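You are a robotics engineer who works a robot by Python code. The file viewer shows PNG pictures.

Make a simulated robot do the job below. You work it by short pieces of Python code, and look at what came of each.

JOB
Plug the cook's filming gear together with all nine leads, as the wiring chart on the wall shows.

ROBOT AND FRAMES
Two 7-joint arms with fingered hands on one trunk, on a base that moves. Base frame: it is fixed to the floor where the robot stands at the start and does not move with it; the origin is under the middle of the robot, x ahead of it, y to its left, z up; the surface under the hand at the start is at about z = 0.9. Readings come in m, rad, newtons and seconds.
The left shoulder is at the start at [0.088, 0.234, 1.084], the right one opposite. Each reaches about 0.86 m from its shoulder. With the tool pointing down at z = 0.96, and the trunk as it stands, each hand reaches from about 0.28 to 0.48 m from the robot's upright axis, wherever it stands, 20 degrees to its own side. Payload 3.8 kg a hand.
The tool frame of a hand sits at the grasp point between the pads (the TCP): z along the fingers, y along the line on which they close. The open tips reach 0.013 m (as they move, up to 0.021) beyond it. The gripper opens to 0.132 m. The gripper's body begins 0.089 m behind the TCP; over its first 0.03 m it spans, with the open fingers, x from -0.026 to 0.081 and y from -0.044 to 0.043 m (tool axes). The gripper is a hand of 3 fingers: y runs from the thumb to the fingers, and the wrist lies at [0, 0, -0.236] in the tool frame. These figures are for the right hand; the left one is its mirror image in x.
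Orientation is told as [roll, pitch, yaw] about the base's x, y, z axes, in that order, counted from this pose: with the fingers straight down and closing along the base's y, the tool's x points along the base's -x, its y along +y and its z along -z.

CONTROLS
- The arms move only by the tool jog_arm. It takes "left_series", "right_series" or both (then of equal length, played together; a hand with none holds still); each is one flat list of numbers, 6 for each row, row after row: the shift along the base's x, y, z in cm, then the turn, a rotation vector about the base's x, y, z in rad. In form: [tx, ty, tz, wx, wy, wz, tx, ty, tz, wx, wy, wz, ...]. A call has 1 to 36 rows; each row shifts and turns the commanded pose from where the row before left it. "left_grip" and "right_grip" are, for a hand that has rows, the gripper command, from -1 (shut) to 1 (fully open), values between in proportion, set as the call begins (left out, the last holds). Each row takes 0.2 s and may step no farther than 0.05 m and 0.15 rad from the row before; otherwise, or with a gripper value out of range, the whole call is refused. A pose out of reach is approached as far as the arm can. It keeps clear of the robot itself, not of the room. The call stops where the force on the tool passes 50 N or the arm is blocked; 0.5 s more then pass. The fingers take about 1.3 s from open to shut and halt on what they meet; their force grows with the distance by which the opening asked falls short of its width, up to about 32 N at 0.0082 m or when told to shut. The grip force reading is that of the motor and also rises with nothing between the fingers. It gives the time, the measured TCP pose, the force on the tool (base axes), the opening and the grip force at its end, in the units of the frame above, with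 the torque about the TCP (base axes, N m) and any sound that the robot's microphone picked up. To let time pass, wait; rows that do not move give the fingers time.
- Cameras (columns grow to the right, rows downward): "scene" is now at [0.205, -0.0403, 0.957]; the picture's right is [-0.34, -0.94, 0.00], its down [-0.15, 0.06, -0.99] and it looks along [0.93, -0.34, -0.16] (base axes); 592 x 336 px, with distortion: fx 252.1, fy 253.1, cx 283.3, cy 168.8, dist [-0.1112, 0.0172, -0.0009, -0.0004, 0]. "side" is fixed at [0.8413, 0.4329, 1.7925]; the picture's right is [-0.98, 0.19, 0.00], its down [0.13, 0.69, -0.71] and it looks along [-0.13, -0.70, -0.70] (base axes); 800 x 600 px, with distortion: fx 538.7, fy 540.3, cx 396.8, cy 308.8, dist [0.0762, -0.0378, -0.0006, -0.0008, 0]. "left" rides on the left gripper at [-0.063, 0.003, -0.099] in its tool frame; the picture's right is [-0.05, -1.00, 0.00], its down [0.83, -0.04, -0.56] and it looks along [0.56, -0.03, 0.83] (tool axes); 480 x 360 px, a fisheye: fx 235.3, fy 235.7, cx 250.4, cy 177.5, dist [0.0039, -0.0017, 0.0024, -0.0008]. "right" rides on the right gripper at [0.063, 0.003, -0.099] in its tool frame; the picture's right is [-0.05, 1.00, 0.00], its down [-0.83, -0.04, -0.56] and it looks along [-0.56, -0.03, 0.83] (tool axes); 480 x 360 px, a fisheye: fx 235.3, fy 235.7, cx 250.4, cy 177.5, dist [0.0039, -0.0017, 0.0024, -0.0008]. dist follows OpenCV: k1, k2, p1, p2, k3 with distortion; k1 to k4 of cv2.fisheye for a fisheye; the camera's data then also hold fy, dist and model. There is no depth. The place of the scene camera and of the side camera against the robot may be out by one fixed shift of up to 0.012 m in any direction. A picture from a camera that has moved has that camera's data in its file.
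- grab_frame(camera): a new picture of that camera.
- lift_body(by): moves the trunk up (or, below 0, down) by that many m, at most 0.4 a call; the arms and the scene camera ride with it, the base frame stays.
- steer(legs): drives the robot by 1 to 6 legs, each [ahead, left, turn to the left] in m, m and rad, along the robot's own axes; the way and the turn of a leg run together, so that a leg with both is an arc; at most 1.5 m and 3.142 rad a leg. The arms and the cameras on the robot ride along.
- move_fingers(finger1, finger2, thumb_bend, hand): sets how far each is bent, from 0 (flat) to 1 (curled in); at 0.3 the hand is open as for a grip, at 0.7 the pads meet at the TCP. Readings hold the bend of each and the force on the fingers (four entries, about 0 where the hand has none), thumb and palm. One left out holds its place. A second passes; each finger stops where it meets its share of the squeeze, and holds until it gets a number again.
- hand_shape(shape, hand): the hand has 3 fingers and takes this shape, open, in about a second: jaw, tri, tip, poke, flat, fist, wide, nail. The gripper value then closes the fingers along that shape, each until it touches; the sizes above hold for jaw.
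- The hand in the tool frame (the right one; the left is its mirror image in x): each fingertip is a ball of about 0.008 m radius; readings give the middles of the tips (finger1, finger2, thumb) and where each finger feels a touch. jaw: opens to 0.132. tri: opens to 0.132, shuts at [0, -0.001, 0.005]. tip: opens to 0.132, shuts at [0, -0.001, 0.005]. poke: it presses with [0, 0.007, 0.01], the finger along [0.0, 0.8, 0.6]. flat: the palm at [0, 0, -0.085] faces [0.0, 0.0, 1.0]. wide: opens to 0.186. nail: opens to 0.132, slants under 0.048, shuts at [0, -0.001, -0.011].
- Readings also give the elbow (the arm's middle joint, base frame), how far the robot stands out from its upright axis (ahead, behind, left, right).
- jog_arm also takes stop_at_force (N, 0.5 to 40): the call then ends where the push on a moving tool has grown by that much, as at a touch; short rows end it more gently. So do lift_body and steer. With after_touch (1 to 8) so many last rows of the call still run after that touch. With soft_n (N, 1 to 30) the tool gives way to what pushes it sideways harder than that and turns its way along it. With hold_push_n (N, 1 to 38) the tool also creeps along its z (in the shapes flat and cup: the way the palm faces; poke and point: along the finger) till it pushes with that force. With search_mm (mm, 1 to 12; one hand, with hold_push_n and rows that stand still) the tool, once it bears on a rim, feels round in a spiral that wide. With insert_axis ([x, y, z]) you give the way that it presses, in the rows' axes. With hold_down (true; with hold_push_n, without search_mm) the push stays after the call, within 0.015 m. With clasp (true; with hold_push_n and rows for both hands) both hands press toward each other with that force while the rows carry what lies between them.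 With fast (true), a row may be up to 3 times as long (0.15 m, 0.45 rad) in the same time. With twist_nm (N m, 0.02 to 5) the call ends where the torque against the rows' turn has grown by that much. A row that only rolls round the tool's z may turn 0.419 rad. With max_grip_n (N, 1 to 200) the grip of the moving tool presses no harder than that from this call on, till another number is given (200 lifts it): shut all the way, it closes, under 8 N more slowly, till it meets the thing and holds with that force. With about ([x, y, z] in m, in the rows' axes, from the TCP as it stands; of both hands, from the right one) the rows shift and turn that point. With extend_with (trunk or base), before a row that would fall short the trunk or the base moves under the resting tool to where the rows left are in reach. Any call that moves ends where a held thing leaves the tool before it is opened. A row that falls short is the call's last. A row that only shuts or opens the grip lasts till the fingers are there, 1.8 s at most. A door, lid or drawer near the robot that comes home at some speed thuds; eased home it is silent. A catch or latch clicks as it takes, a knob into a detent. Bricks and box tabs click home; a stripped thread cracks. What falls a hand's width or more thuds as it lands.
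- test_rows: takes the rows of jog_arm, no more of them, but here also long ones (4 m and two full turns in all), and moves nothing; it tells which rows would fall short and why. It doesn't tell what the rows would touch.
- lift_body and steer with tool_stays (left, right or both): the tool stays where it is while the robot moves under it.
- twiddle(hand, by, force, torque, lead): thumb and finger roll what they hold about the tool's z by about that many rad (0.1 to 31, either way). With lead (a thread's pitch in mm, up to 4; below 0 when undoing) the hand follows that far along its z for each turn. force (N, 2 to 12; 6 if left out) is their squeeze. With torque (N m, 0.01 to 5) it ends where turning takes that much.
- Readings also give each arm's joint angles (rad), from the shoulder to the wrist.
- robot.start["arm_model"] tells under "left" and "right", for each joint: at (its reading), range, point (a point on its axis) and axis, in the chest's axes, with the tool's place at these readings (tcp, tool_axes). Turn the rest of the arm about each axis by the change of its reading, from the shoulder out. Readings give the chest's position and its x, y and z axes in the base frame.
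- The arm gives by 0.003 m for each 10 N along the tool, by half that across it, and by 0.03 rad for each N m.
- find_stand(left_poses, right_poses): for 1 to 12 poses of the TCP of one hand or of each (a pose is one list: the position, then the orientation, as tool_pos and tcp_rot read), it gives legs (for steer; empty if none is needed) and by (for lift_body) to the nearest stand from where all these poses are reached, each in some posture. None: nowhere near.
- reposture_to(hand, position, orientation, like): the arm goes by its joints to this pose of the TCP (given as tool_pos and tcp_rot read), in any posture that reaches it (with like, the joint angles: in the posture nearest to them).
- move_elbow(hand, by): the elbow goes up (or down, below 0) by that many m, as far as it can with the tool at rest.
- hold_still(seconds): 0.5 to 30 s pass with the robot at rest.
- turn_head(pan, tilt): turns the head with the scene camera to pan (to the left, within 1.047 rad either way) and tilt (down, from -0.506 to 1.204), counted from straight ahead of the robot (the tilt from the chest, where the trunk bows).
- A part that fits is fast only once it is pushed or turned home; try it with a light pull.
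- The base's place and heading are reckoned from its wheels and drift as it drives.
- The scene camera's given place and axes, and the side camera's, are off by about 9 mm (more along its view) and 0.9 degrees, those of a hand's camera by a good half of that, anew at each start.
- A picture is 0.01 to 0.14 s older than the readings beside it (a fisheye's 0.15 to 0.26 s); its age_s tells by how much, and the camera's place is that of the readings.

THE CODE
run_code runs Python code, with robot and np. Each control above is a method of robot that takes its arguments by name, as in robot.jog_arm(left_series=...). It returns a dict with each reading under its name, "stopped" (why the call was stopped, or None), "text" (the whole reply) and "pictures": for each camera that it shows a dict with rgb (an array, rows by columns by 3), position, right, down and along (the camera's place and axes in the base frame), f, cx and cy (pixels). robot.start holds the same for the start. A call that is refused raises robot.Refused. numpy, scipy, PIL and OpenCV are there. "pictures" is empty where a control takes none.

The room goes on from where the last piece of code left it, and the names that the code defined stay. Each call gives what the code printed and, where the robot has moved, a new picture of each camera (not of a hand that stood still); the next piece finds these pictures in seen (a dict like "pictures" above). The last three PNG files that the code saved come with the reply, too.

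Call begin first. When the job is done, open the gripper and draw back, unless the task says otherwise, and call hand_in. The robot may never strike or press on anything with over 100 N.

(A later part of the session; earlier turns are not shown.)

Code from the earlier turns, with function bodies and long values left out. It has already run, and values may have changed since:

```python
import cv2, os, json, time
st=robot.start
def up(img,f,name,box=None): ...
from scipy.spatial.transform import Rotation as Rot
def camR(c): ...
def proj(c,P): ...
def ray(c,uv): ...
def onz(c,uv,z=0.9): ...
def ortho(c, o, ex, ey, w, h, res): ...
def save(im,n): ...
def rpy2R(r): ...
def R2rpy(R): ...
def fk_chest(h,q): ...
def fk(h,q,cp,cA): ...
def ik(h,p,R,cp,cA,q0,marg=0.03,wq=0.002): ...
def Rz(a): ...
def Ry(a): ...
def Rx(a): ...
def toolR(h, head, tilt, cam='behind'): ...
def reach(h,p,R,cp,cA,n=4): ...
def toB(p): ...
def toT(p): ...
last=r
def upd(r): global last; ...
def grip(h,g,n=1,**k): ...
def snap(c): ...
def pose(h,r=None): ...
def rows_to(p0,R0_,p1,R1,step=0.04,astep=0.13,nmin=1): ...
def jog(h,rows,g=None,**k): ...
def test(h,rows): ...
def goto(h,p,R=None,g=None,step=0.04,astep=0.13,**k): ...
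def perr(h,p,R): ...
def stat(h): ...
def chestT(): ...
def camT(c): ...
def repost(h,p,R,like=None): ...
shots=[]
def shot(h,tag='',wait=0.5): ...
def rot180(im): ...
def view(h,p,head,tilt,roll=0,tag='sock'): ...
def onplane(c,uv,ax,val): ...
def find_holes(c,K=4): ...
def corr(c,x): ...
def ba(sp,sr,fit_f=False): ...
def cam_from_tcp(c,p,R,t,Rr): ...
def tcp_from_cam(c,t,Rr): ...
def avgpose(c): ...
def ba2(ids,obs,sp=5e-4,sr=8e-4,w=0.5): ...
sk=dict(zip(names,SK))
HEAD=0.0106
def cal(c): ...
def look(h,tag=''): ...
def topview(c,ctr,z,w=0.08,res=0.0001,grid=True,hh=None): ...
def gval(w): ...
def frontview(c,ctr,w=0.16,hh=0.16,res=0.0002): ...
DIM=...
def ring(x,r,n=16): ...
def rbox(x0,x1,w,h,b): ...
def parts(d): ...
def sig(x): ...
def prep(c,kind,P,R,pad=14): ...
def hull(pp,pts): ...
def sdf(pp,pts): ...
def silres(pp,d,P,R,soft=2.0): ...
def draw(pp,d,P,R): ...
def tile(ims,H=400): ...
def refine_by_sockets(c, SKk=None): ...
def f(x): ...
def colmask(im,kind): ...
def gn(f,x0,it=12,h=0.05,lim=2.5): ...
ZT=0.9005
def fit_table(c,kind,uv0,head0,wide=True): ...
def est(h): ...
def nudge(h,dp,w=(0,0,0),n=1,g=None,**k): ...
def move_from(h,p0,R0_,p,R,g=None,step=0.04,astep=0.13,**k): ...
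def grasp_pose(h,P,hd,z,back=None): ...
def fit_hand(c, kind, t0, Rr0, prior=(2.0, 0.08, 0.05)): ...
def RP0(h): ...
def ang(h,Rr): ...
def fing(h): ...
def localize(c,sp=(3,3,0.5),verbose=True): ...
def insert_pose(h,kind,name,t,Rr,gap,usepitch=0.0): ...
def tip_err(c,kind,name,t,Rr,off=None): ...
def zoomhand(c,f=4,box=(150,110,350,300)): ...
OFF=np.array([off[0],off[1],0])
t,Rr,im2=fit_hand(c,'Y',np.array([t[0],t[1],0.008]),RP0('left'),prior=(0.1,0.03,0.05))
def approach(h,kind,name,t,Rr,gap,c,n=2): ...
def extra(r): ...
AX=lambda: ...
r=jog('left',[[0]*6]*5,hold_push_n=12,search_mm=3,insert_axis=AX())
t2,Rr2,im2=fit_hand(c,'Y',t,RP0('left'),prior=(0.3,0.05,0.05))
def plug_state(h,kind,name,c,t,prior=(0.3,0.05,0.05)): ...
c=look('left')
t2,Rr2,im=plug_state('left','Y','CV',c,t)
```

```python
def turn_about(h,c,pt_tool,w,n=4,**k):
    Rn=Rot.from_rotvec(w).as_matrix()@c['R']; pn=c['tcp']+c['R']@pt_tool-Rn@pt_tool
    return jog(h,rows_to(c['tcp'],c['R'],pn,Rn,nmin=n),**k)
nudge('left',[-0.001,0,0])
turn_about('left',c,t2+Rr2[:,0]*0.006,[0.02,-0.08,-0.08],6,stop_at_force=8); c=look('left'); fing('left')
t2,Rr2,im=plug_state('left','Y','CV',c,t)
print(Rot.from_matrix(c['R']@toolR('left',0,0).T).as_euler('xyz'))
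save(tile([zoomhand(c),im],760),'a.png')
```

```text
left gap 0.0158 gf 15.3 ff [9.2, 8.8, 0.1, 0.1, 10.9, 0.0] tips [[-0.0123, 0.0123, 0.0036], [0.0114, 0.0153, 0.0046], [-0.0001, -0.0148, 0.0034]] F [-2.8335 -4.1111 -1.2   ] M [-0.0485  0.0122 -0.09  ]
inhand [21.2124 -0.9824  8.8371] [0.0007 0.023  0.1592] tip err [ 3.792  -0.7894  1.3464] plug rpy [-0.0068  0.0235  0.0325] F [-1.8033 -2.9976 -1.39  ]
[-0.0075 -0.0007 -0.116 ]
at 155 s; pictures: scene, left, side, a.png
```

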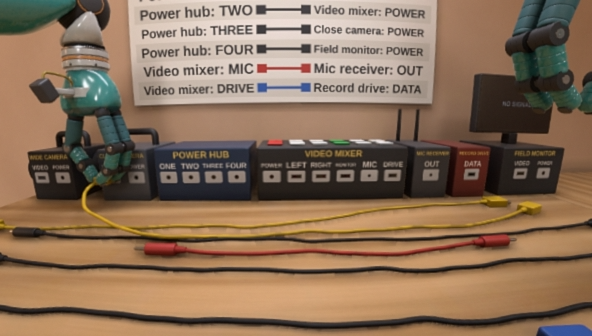

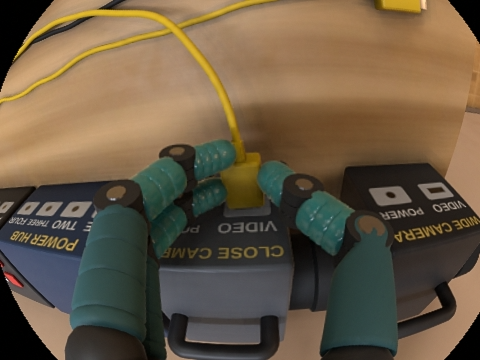

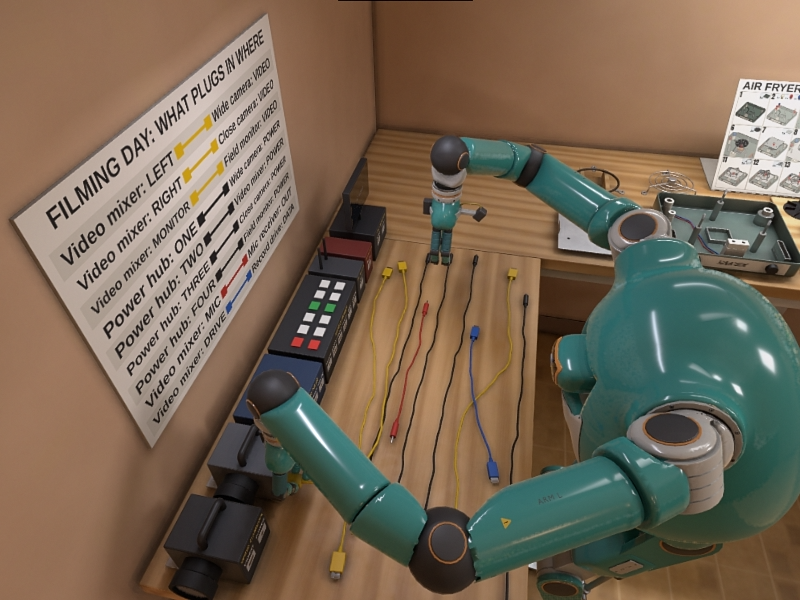

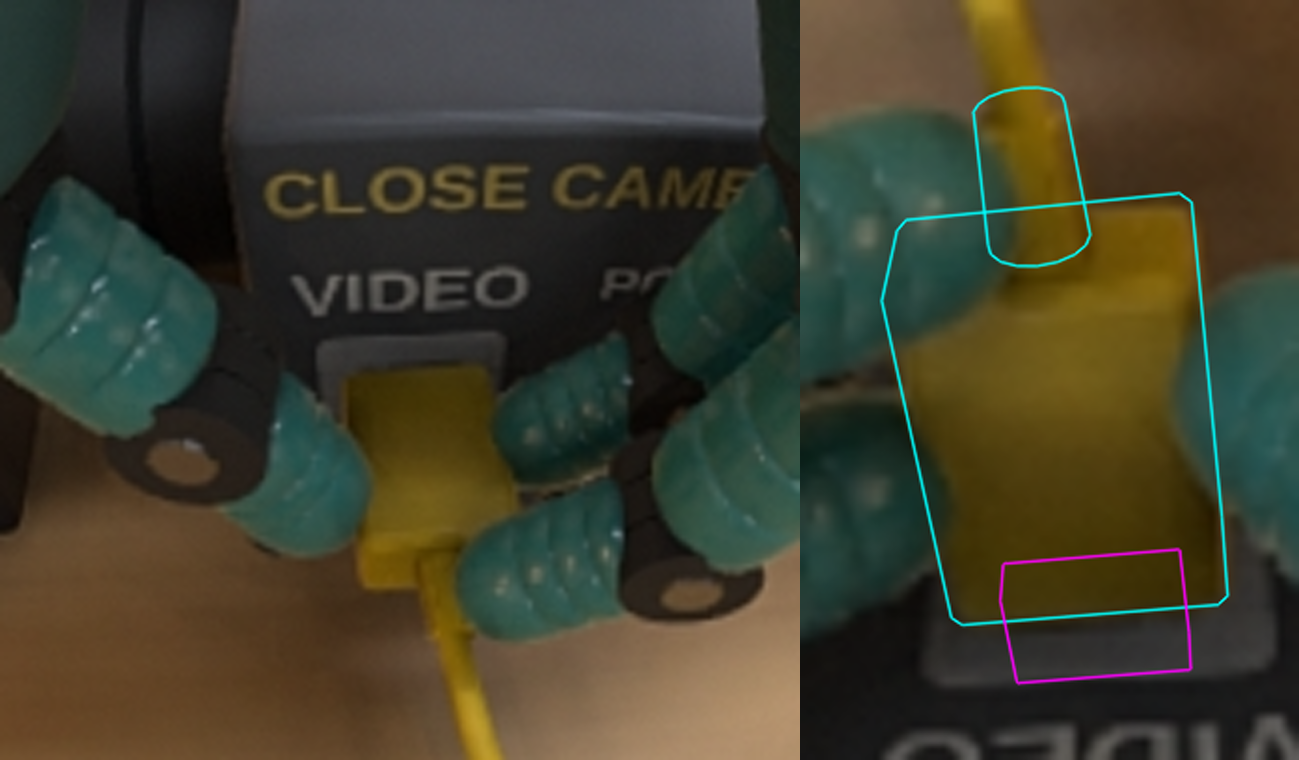

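```python
RH=Rz(HEAD)
def stepF(h,d,still=3,**k):
    rows=[list(np.r_[toB(RH@np.array(d))*100,0,0,0])]+[[0]*6]*still
    r=jog(h,rows,**k); F=toT(r.get(h+'_mean force',r[h+'_force']))@RH
    ex=[l for l in extra(r) if 'joints allow' not in l]
    if ex: print('   ',ex)
    return F
def depth_now(h,kind,name,t,Rr):
    p,R=pose(h); return ((p+OFF+R@(t+Rr[:,0]*DIM[kind]['tl'])-sk[name])@RH)*1000
def push(h,kind,name,t,Rr,Fmax=14,step=0.001,nmax=14,F=None):
    if F is None: F=stepF(h,[0,0,0])
    for i in range(nmax):
        lat=np.clip(np.sign(F[1:])*np.maximum(abs(F[1:])-0.4,0)*0.00015,-0.0005,0.0005)
        F=stepF(h,np.r_[step,lat]); print('tip',np.round(depth_now(h,kind,name,t,Rr),1),'F',np.round(F,1),'gf',last[h+'_gripper_force'])
        if F[0]<-Fmax: break
    return F
F=stepF('left',[0,-0.0005,-0.0002]); print(F)
F=push('left','Y','CV',t2,Rr2,F=F)
c=look('left'); fing('left'); t2,Rr2,im=plug_state('left','Y','CV',c,t)
save(tile([zoomhand(c),im],760),'a.png')
```

```text
[-1.2633 -2.5521 -0.87  ]
tip [ 3.  -0.8  1.7] F [-2.8 -3.  -1.2] gf 14.9
tip [ 3.2 -1.   1.7] F [-6.2 -2.4 -0.5] gf 15.3
tip [ 3.4 -1.2  1.7] F [-8.5 -1.3 -0.2] gf 14.9
tip [ 3.6 -1.1  1.7] F [-10.2  -2.5   0.2] gf 15.4
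tip [ 5.5 -1.4  0.7] F [-11.3  -1.1   0.2] gf 15.8
tip [ 6.  -1.5  0.7] F [-12.2  -0.6   0.5] gf 15.0
    ['heard: snap']
tip [ 8.  -1.2  1. ] F [-11.3   1.    1.2] gf 15.2
tip [ 8.4 -0.9  1.1] F [-15.3   0.2   0.5] gf 14.5
left gap 0.0159 gf 14.6 ff [13.6, 7.9, 0.0, 0.1, 13.3, 0.1] tips [[-0.0122, 0.0119, 0.0035], [0.0114, 0.0153, 0.0046], [-0.0001, -0.0148, 0.0034]] F [-15.4238   0.5967   0.7   ] M [-0.0085  0.0723 -0.08  ]
inhand [20.5894 -1.4105  8.8157] [0.0237 0.023  0.18  ] tip err [ 6.9561 -0.3752  0.5939] plug rpy [0.0153 0.0264 0.0513] F [-15.5003   0.2613   0.51  ]
at 163 s; pictures: scene, side, a.png
```

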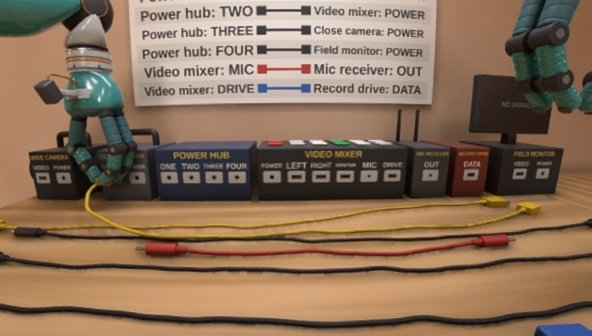

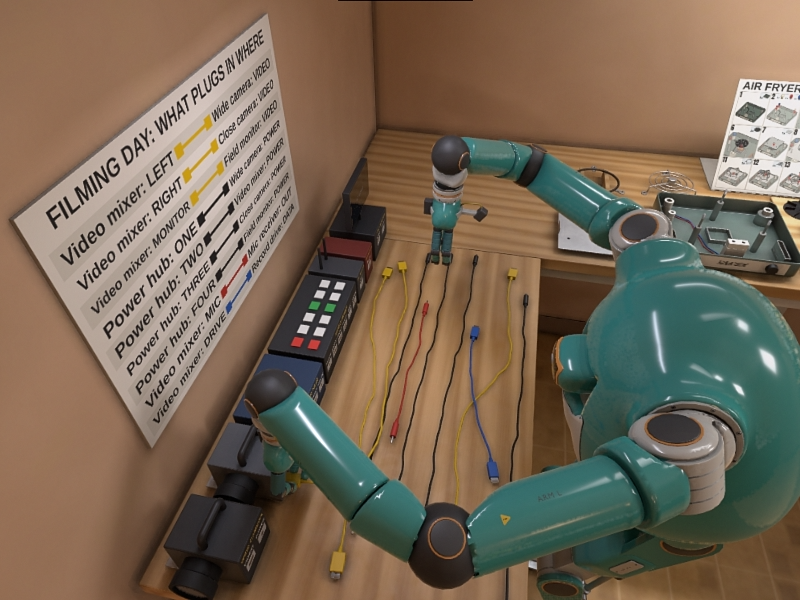

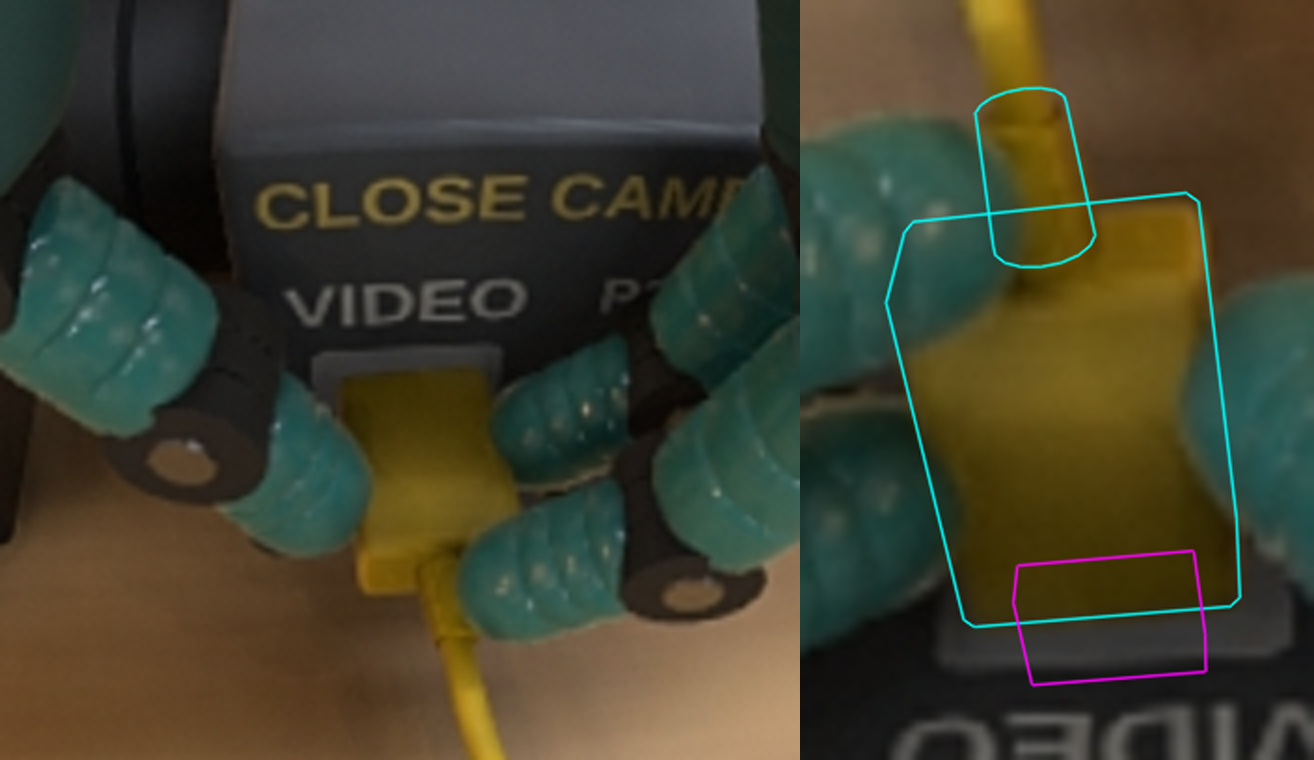

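```python
F=push('left','Y','CV',t2,Rr2,Fmax=19,nmax=2,F=F)
def unload(h,kind,name,t,Rr,F,target=0.0,n=10):
    for i in range(n):
        d=np.clip((F-np.array([target,0,0]))*np.array([0.0002,0.00015,0.00015]),-0.0015,0.0015)
        F=stepF(h,d); print('tip',np.round(depth_now(h,kind,name,t,Rr),1),'F',np.round(F,1))
        if abs(F[0]-target)<0.8 and abs(F[1:]).max()<1.2: break
    return F
F=unload('left','Y','CV',t2,Rr2,F,target=3.0)
F=unload('left','Y','CV',t2,Rr2,F,target=0)
r=grip('left',gval(0.028)); print(extra(r)); fing('left'); c=look('left')
t3,Rr3,im=plug_state('left','Y','CV',c,t)
save(tile([zoomhand(c),im],760),'a.png')
```

```text
tip [6.3 0.2 0.9] F [-18.5  -0.3   0.7] gf 15.1
tip [ 6.4 -0.   0.5] F [-19.2   0.7   1.5] gf 15.2
tip [ 6.4 -0.   0.4] F [-19.    1.    1.4]
tip [6.2 0.2 0.7] F [-14.9  -0.2   0.3]
tip [6.1 0.1 0.7] F [-11.2   0.9  -0. ]
tip [5.9 0.2 0.8] F [-7.3 -0.3 -0.5]
tip [5.7 0.1 0.8] F [-4.1  0.5 -0.2]
tip [ 4.8  0.1 -0.2] F [ 0.7  1.  -0.4]
tip [ 4.6 -0.1 -0.2] F [2.2 1.1 0. ]
tip [ 4.6 -0.1 -0.3] F [ 2.6  1.1 -0.2]
tip [ 4.8 -0.  -0.4] F [0.6 0.4 0.5]
["left joints allow a turn about the tool's z of: [1.745, -4.189]"]
left gap 0.0293 gf 0.0 ff [0.0, 0.1, 0.0, 0.1, 0.1, 0.0] tips [[-0.012, 0.0228, 0.0062], [0.0118, 0.0212, 0.0055], [0.0005, -0.024, 0.0044]] F [-0.2466  0.3305  0.    ] M [ 0.0169 -0.0146 -0.03  ]
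inhand [21.8256 -1.9084  8.8304] [-0.0101  0.0219  0.1683] tip err [ 7.0595 -0.0725  0.0579] plug rpy [-0.0193  0.016   0.0445] F [0.0507 0.0862 0.31  ]
at 175 s; pictures: scene, left, side, a.png
```

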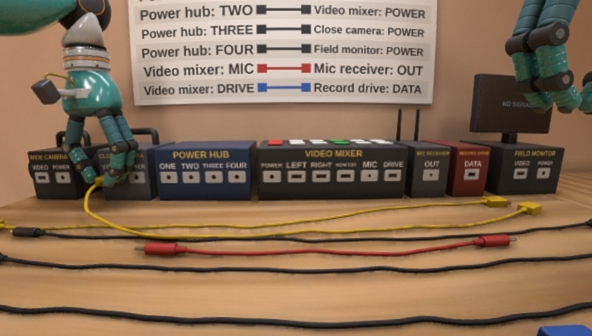

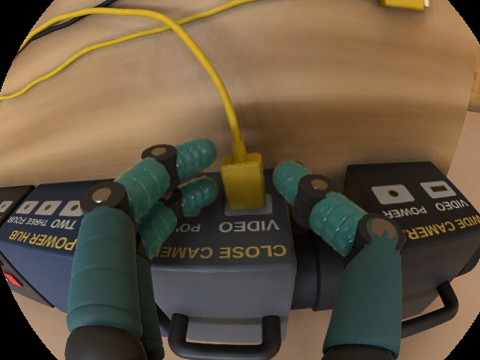

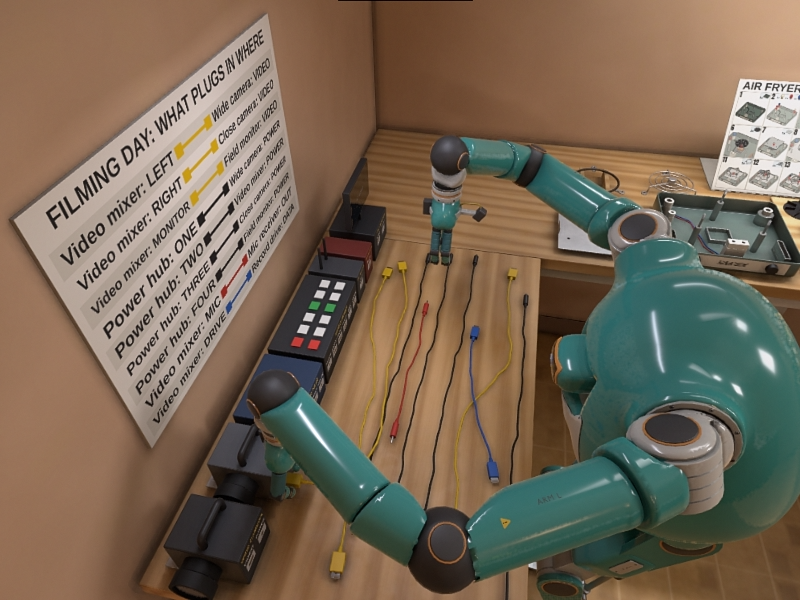

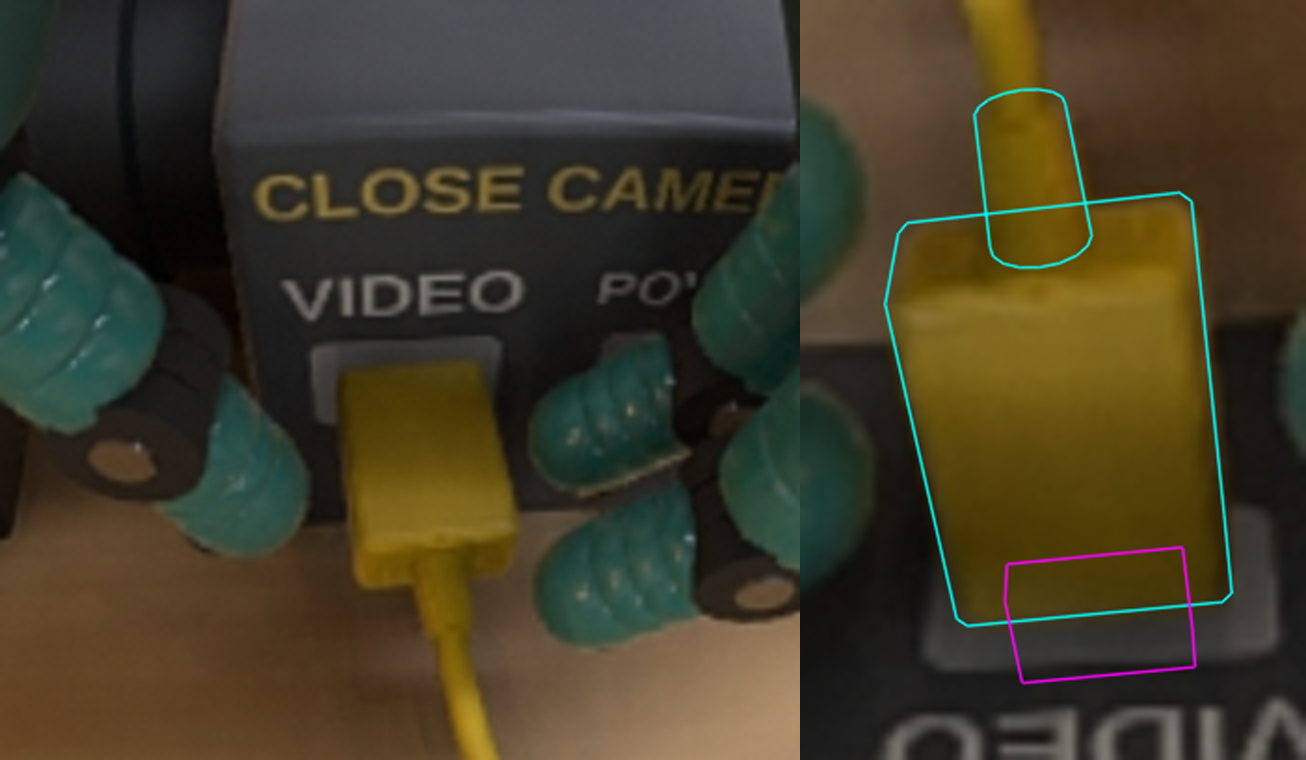

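```python
nudge('left',[-0.004,0,0.03],n=3); goto('left',[0.83,0.32,1.03]); goto('left',[0.875,0.345,1.02],toolR('left',np.pi/2,0),g=gval(0.06),stop_at_force=4)
c=look('left'); print(c['position'])
def show_seat(c,name,w=0.07):
    d=dict(c); d['position']=c['position']+OFF
    im=topview(d,[sk[name][0]-0.015,sk[name][1]],0.94,w,w/700,grid=False)
    j=int((w/2-0.015)/(w/700)); cv2.line(im,(0,j),(120,j),(0,255,0),1); cv2.line(im,(580,j),(700,j),(0,255,0),1)
    return im
save(show_seat(c,'CV'),'a.png')
```

```text
[0.8767 0.2811 1.1198]
at 180 s; pictures: scene, left, side, a.png
```

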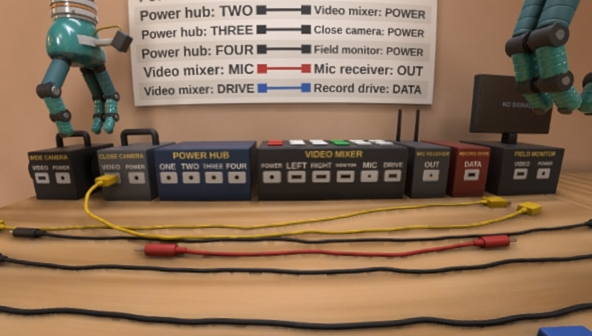

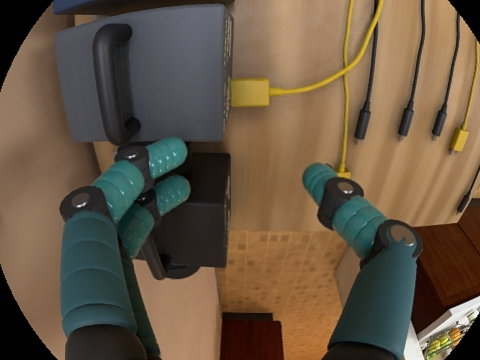

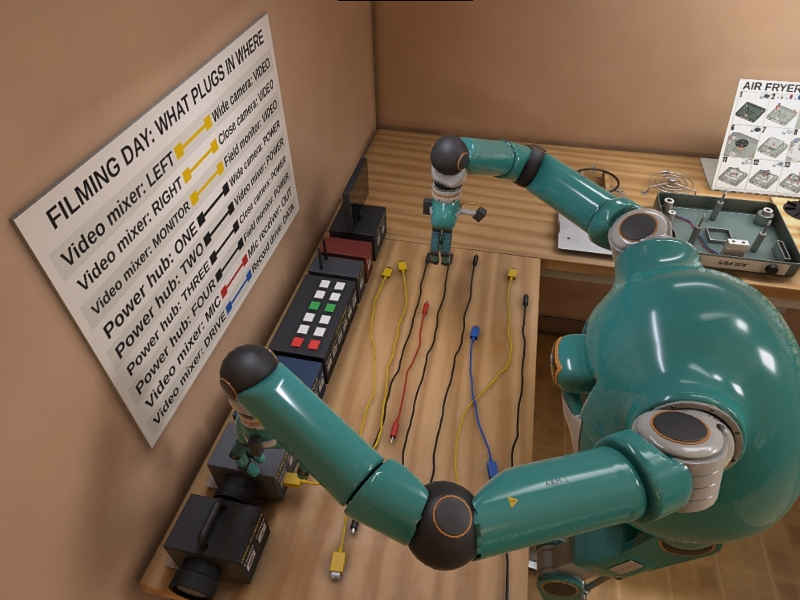

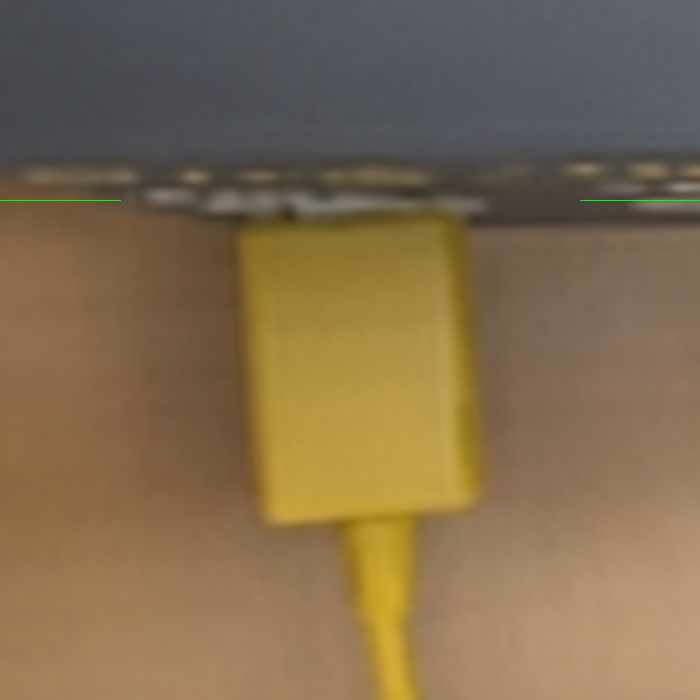

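```python
goto('left',[0.78,0.36,1.05]); goto('left',[0.68,0.42,1.08],toolR('left',0.3,0))
R=toolR('right',-np.pi/2+0.2,0); p=[0.79,-0.29,1.0]
print(test('right',rows_to(*pose('right'),p,R))['text'])
goto('right',p,R,g=gval(0.05)); stat('right')
c=look('right'); save(topview(c,[0.81,-0.29],0.905,0.2,0.00025),'a.png')
```

```text
every row is in reach
right fingertips at the last pose, as now bent (base frame): [[0.637, -0.565, 0.995], [0.632, -0.588, 0.995], [0.598, -0.569, 0.996]]
right p [ 0.7898 -0.2936  1.    ] z-axis [ 0.001   0.0002 -1.    ] x-axis [-0.1965  0.9805  0.    ] F [-0.3539  0.0688  1.3   ] gap 0.0504 q [1.503, 1.323, -0.922, 1.578, 1.634, -1.758, 0.417]
at 187 s; pictures: scene, right, left, side, a.png
```

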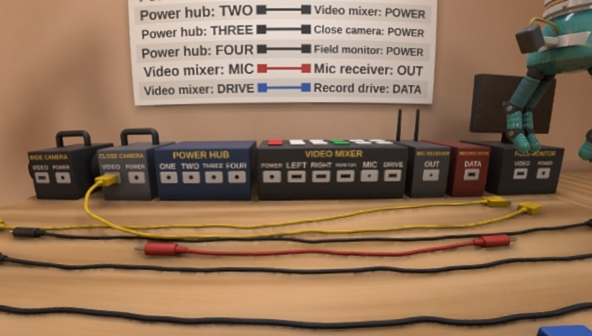

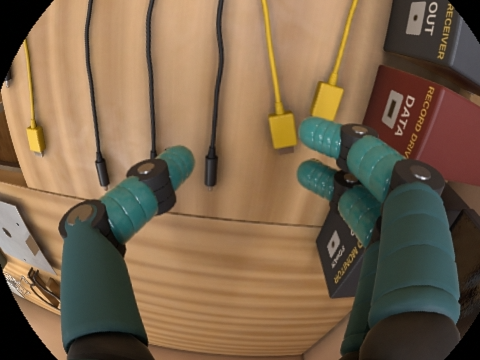

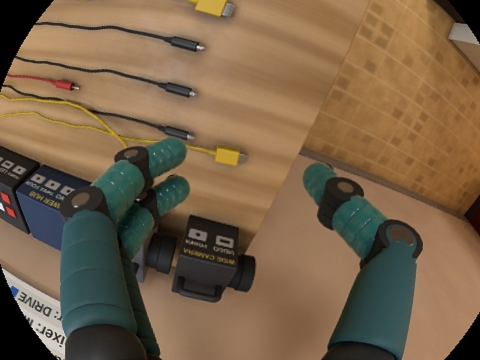

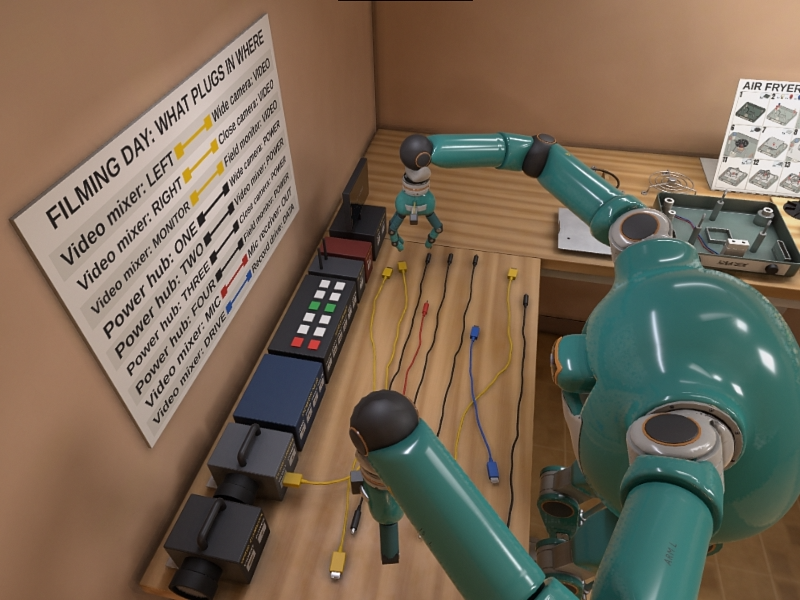

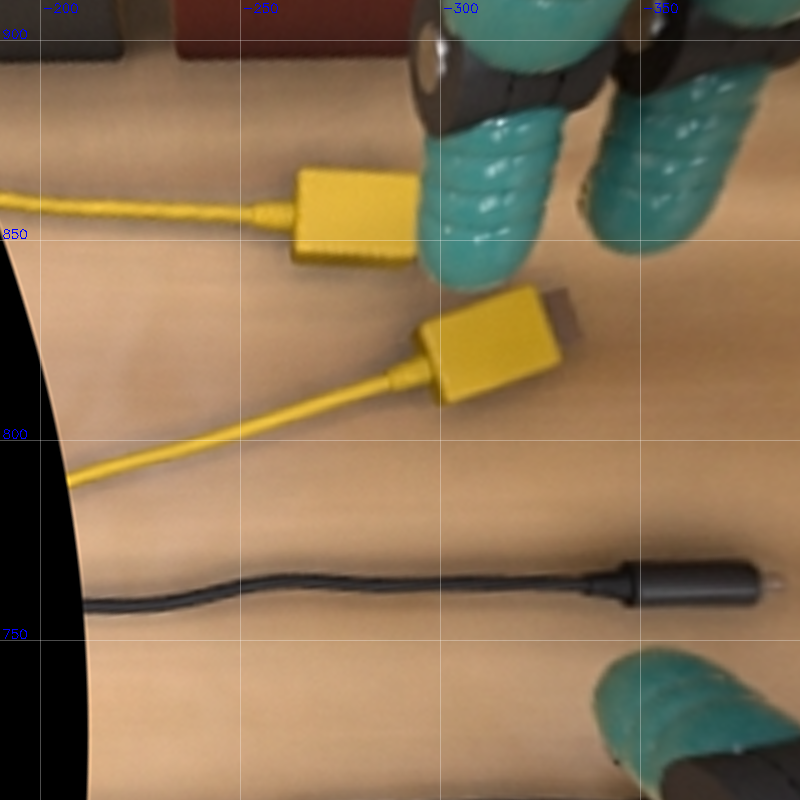

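```python
P,hd,im=fit_table(c,'Y',[0.828,-0.326],-1.22); print(P,hd)
def drag(h,P0,P1,top,head=0.0,tilt=0.35,force=2.5,dyaw=0):
    R=toolR(h,head,tilt)
    sx=1 if h=='right' else -1
    ball=np.array([sx*0.012,0.011,0.005])
    def at(P,z,R=R): return np.array([P[0],P[1],z+0.008])-R@ball
    goto(h,at(P0,top+0.07),R,g=gval(0.006)); goto(h,at(P0,top+0.012),R,step=0.02,stop_at_force=4); c=look(h)
    move_from(h,c['tcp'],c['R'],at(P0,top+0.005),R)
    r=nudge(h,[0,0,-0.009],n=9,stop_at_force=force); fing(h)
    F=stepF(h,[0,0,-0.0004]); print('F',F)
    d=np.r_[np.array(P1[:2])-np.array(P0[:2]),0]; n=int(np.ceil(np.linalg.norm(d)/0.005))
    r=nudge(h,d,n=n,stop_at_force=8); fing(h)
    nudge(h,[0,0,0.05],n=3)
ctr=P-0.016*Rz(hd)[:,0]
drag('right',ctr,ctr+[-0.022,0.004,0],ZT+0.011)
goto('right',[0.79,-0.29,0.98],toolR('right',-np.pi/2+0.15,0),g=gval(0.05))
c=look('right'); save(topview(c,[0.81,-0.29],0.905,0.2,0.00025),'a.png')
```

```text
[ 0.8283 -0.3245  0.906 ] -1.2219731953108997
STOPPED: stopped in row 5 (right hand): the force on the tool changed by as much as was asked; the commanded pose now lies on the row's line, as far along as the tool got
right gap 0.0064 gf 0.0 ff [1.3, 0.1, 0.0, 0.0, 0.1, 0.0] tips [[0.0122, 0.0098, 0.0047], [-0.0124, 0.0114, 0.0048], [-0.0005, -0.0115, 0.0046]] F [ 0.0771 -0.1845  1.6   ] M [0.0423 0.0285 0.04  ]
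F [-0.1087 -0.1844  1.7   ]
right gap 0.006 gf 0.0 ff [0.0, 0.0, 0.1, 0.1, 0.0, 0.1] tips [[0.0126, 0.0118, 0.006], [-0.0124, 0.0114, 0.0048], [-0.0005, -0.0115, 0.0046]] F [-0.4076 -0.062   0.1   ] M [ 0.0169 -0.0146 -0.01  ]
at 202 s; pictures: scene, right, side, a.png
```

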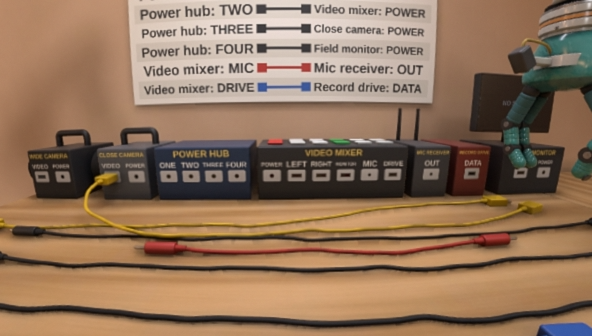

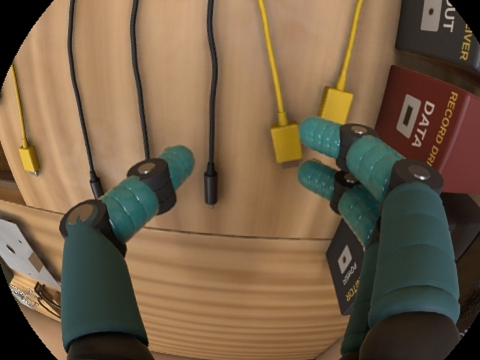

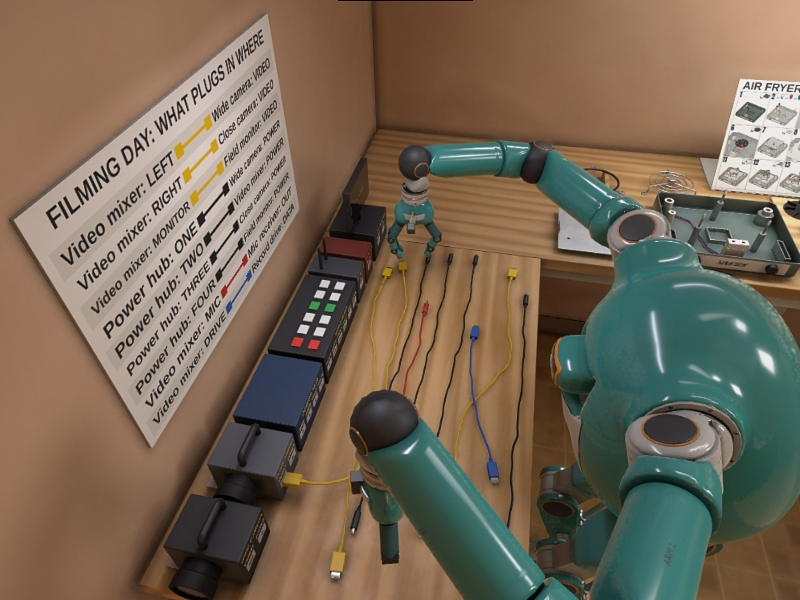

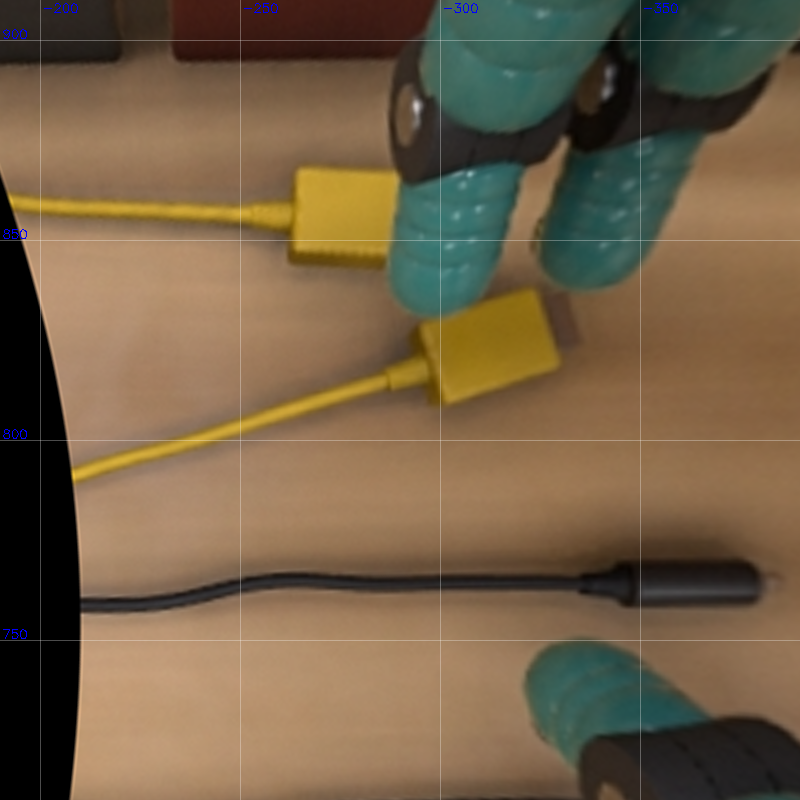

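```python
def sweep(h,P0,P1,head=0.0,tilt=0.35,gap=0.08,clear=0.0015):
    R=toolR(h,head,tilt)
    sx=1 if h=='right' else -1
    ball=np.array([sx*0.012,gap/2+0.008,0.005])
    def at(P,z,R=R): return np.array([P[0],P[1],z+0.008])-R@ball
    goto(h,at(P0,ZT+0.08),R,g=gval(gap)); goto(h,at(P0,ZT+0.02),R,step=0.02,stop_at_force=4); c=look(h)
    move_from(h,c['tcp'],c['R'],at(P0,ZT+clear),R,step=0.003,stop_at_force=2.5); fing(h)
    c=look(h); print('ball',c['tcp']+c['R']@ball)
    d=np.r_[np.array(P1[:2])-np.array(P0[:2]),0]; n=int(np.ceil(np.linalg.norm(d)/0.005))
    r=nudge(h,d,n=n,stop_at_force=5); fing(h)
    nudge(h,-d/np.linalg.norm(d)*0.003); nudge(h,[0,0,0.05],n=3)
    return c
c0=sweep('right',[0.848,-0.317],[0.818,-0.309])
goto('right',[0.79,-0.29,0.98],toolR('right',-np.pi/2,0),g=gval(0.05))
c=look('right'); save(topview(c,[0.81,-0.29],0.905,0.2,0.00025),'a.png'); up(rot180(c0['rgb']),2,'b.png')
```

```text
right gap 0.0789 gf 0.1 ff [0.0, 0.1, 0.0, 0.0, 0.0, 0.0] tips [[0.0128, 0.0478, 0.0055], [-0.0117, 0.0469, 0.0053], [-0.0002, -0.0491, 0.0038]] F [-0.4999 -0.1006  0.    ] M [ 0.0169 -0.0146 -0.01  ]
ball [ 0.8498 -0.3169  0.913 ]
right gap 0.0789 gf 0.0 ff [0.1, 0.0, 0.0, 0.0, 0.1, 0.0] tips [[0.0128, 0.0478, 0.0055], [-0.0117, 0.0469, 0.0053], [-0.0002, -0.0491, 0.0038]] F [-0.4462  0.0302 -0.4   ] M [-0.0054 -0.0131 -0.05  ]
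at 218 s; pictures: scene, right, side, a.png, b.png
```

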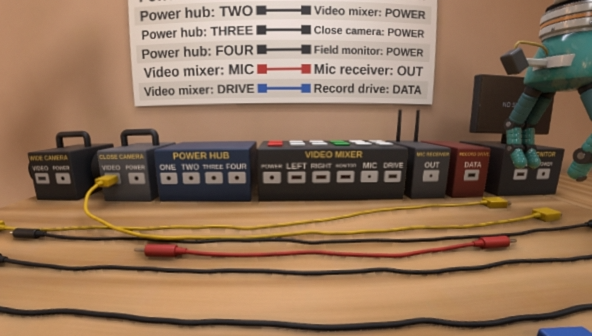

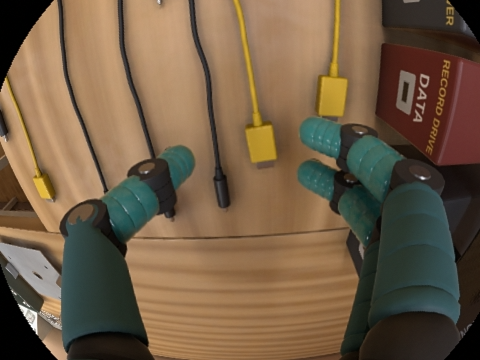

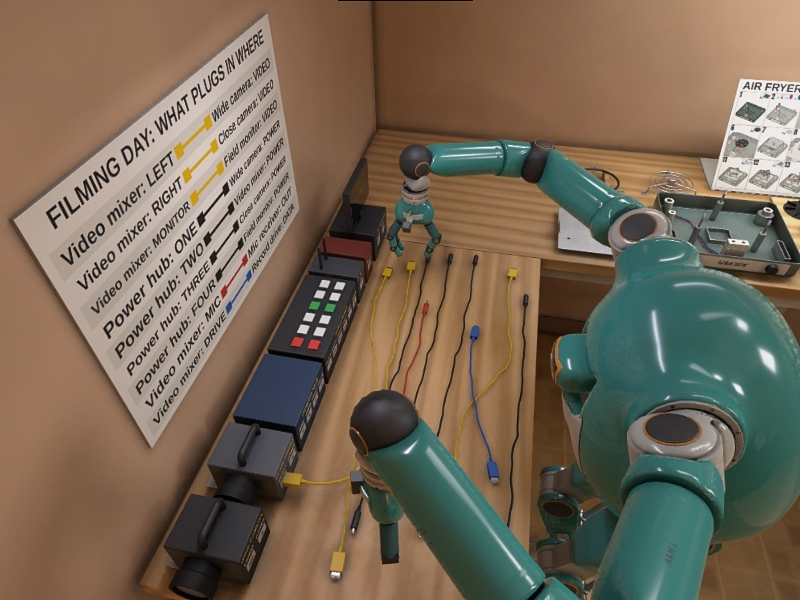

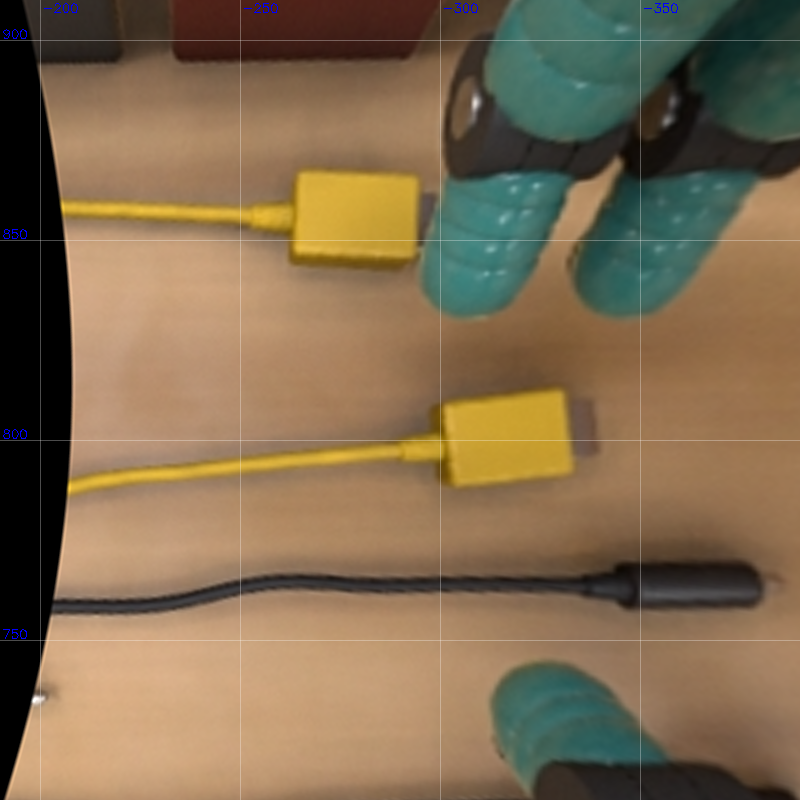

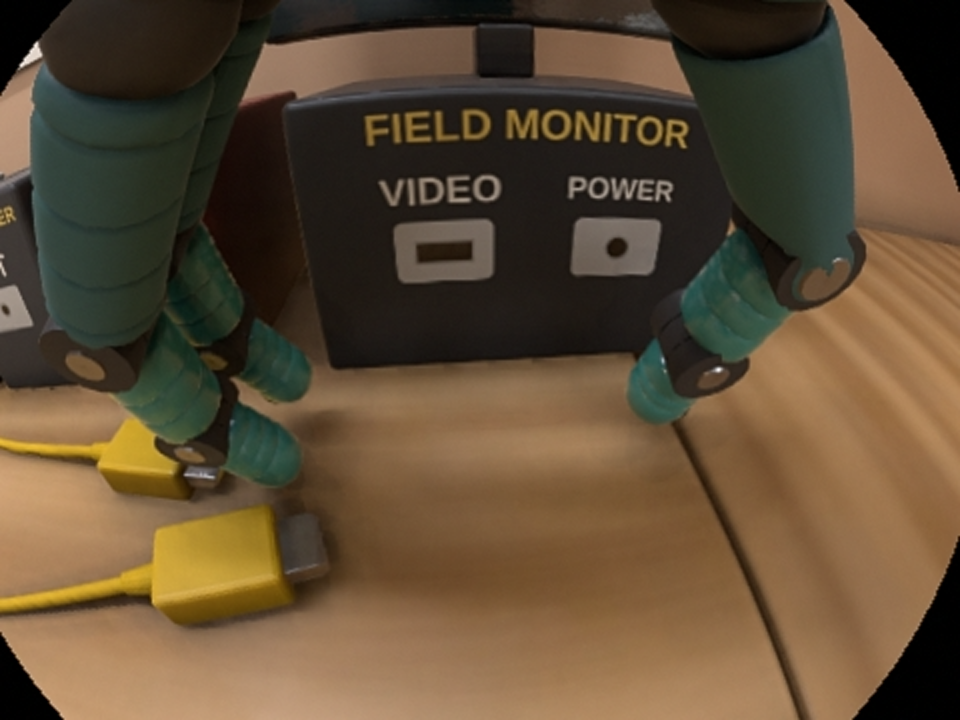

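```python
HOLD={}
def pick(h,kind,P,hd,back=0.020,force=25,opening=None,dz=0.0,lift=0.04,away=(0,0),close=True):
    d=DIM[kind]; opening=opening or d['W']+0.009
    p,R=grasp_pose(h,P,hd,0.95,back); goto(h,p,R,g=gval(opening),step=0.02); c=look(h)
    P,hd,im0=fit_table(c,kind,P,hd,True)
    p,R=grasp_pose(h,P,hd,0.925,back); move_from(h,c['tcp'],c['R'],p,R,step=0.01,stop_at_force=4); c=look(h)
    for i in range(3):
        P,hd,im1=fit_table(c,kind,P,hd,False)
        p,R=grasp_pose(h,P,hd,0.921,back); e=p-c['tcp']; print('pre err',e*1000)
        if i>0 and abs(e[:2]).max()<0.0006: break
        move_from(h,c['tcp'],c['R'],p,R,step=0.004); c=look(h)
    r=nudge(h,[0,0,-0.012],n=10,stop_at_force=2.5)
    if dz: nudge(h,[0,0,dz])
    c=look(h); P,hd,im1=fit_table(c,kind,P,hd,False); t0=c['R'].T@(P-c['tcp']); print('down at',c['tcp'],'t0',t0*1000,'yaw',ang(h,c['R'].T@Rz(hd))); fing(h)
    HOLD[h]=dict(kind=kind,t0=t0,t=t0,Rr=RP0(h))
    if not close or c['tcp'][2]>0.9165+dz or abs(t0[1])>0.003:
        print('NOT CLOSING'); save(tile([zoomhand(c),im0,im1],600),'a.png'); return False
    return closelift(h,force,lift,away,[im1])
def closelift(h,force=25,lift=0.04,away=(0,0),ims=()):
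    H=HOLD[h]; grip(h,-1,max_grip_n=force); fing(h)
    nudge(h,[away[0],away[1],lift],n=5); c=look(h); fing(h)
    t,Rr,im2=fit_hand(c,H['kind'],H['t0'],RP0(h),prior=(0.3,0.04,0.05)); print('inhand',t*1000,ang(h,Rr)); H['t']=t; H['Rr']=Rr
    save(tile([zoomhand(c),*ims,im2],600),'a.png'); return True
P,hd,im=fit_table(c,'Y',[0.802,-0.331],-1.48); print(P,hd)
pick('right','Y',P,hd)
```

```text
[ 0.8026 -0.3288  0.906 ] -1.4412419877861031
pre err [ 0.3305  0.9285 -3.6671]
pre err [ 0.5469 -0.3721 -1.2941]
STOPPED: stopped in row 9 (right hand): the force on the tool changed by as much as was asked; the commanded pose now lies on the row's line, as far along as the tool got
down at [ 0.8    -0.3076  0.9151] t0 [-21.3953  -0.0246   9.2365] yaw [0.0048 0.0056 0.0028]
right gap 0.0294 gf 0.1 ff [1.5, 0.0, 0.0, 0.0, 0.0, 0.1] tips [[0.0114, 0.0227, 0.0054], [-0.0118, 0.0225, 0.0047], [0.0001, -0.0237, 0.0039]] F [-0.2533 -0.4311  1.8   ] M [ 0.0247 -0.033   0.    ]
right gap 0.0147 gf 19.7 ff [8.4, 11.9, 0.0, 0.0, 18.8, 0.0] tips [[0.0125, 0.0117, 0.0039], [-0.0124, 0.0165, 0.005], [0.0, -0.0142, 0.003]] F [-0.3086  0.7381  1.5   ] M [ 0.0208 -0.0238  0.02  ]
right gap 0.0155 gf 17.6 ff [9.1, 10.3, 0.0, 0.0, 17.0, 0.0] tips [[0.0124, 0.0131, 0.0044], [-0.013, 0.0171, 0.0049], [0.0, -0.0142, 0.003]] F [ 0.6391 -0.4915 -0.6   ] M [-0.0039  0.0092  0.01  ]
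inhand [-22.947   -0.5824   8.8962] [-0.0348 -0.0169 -0.1328]
at 228 s; pictures: scene, right, side, a.png
```

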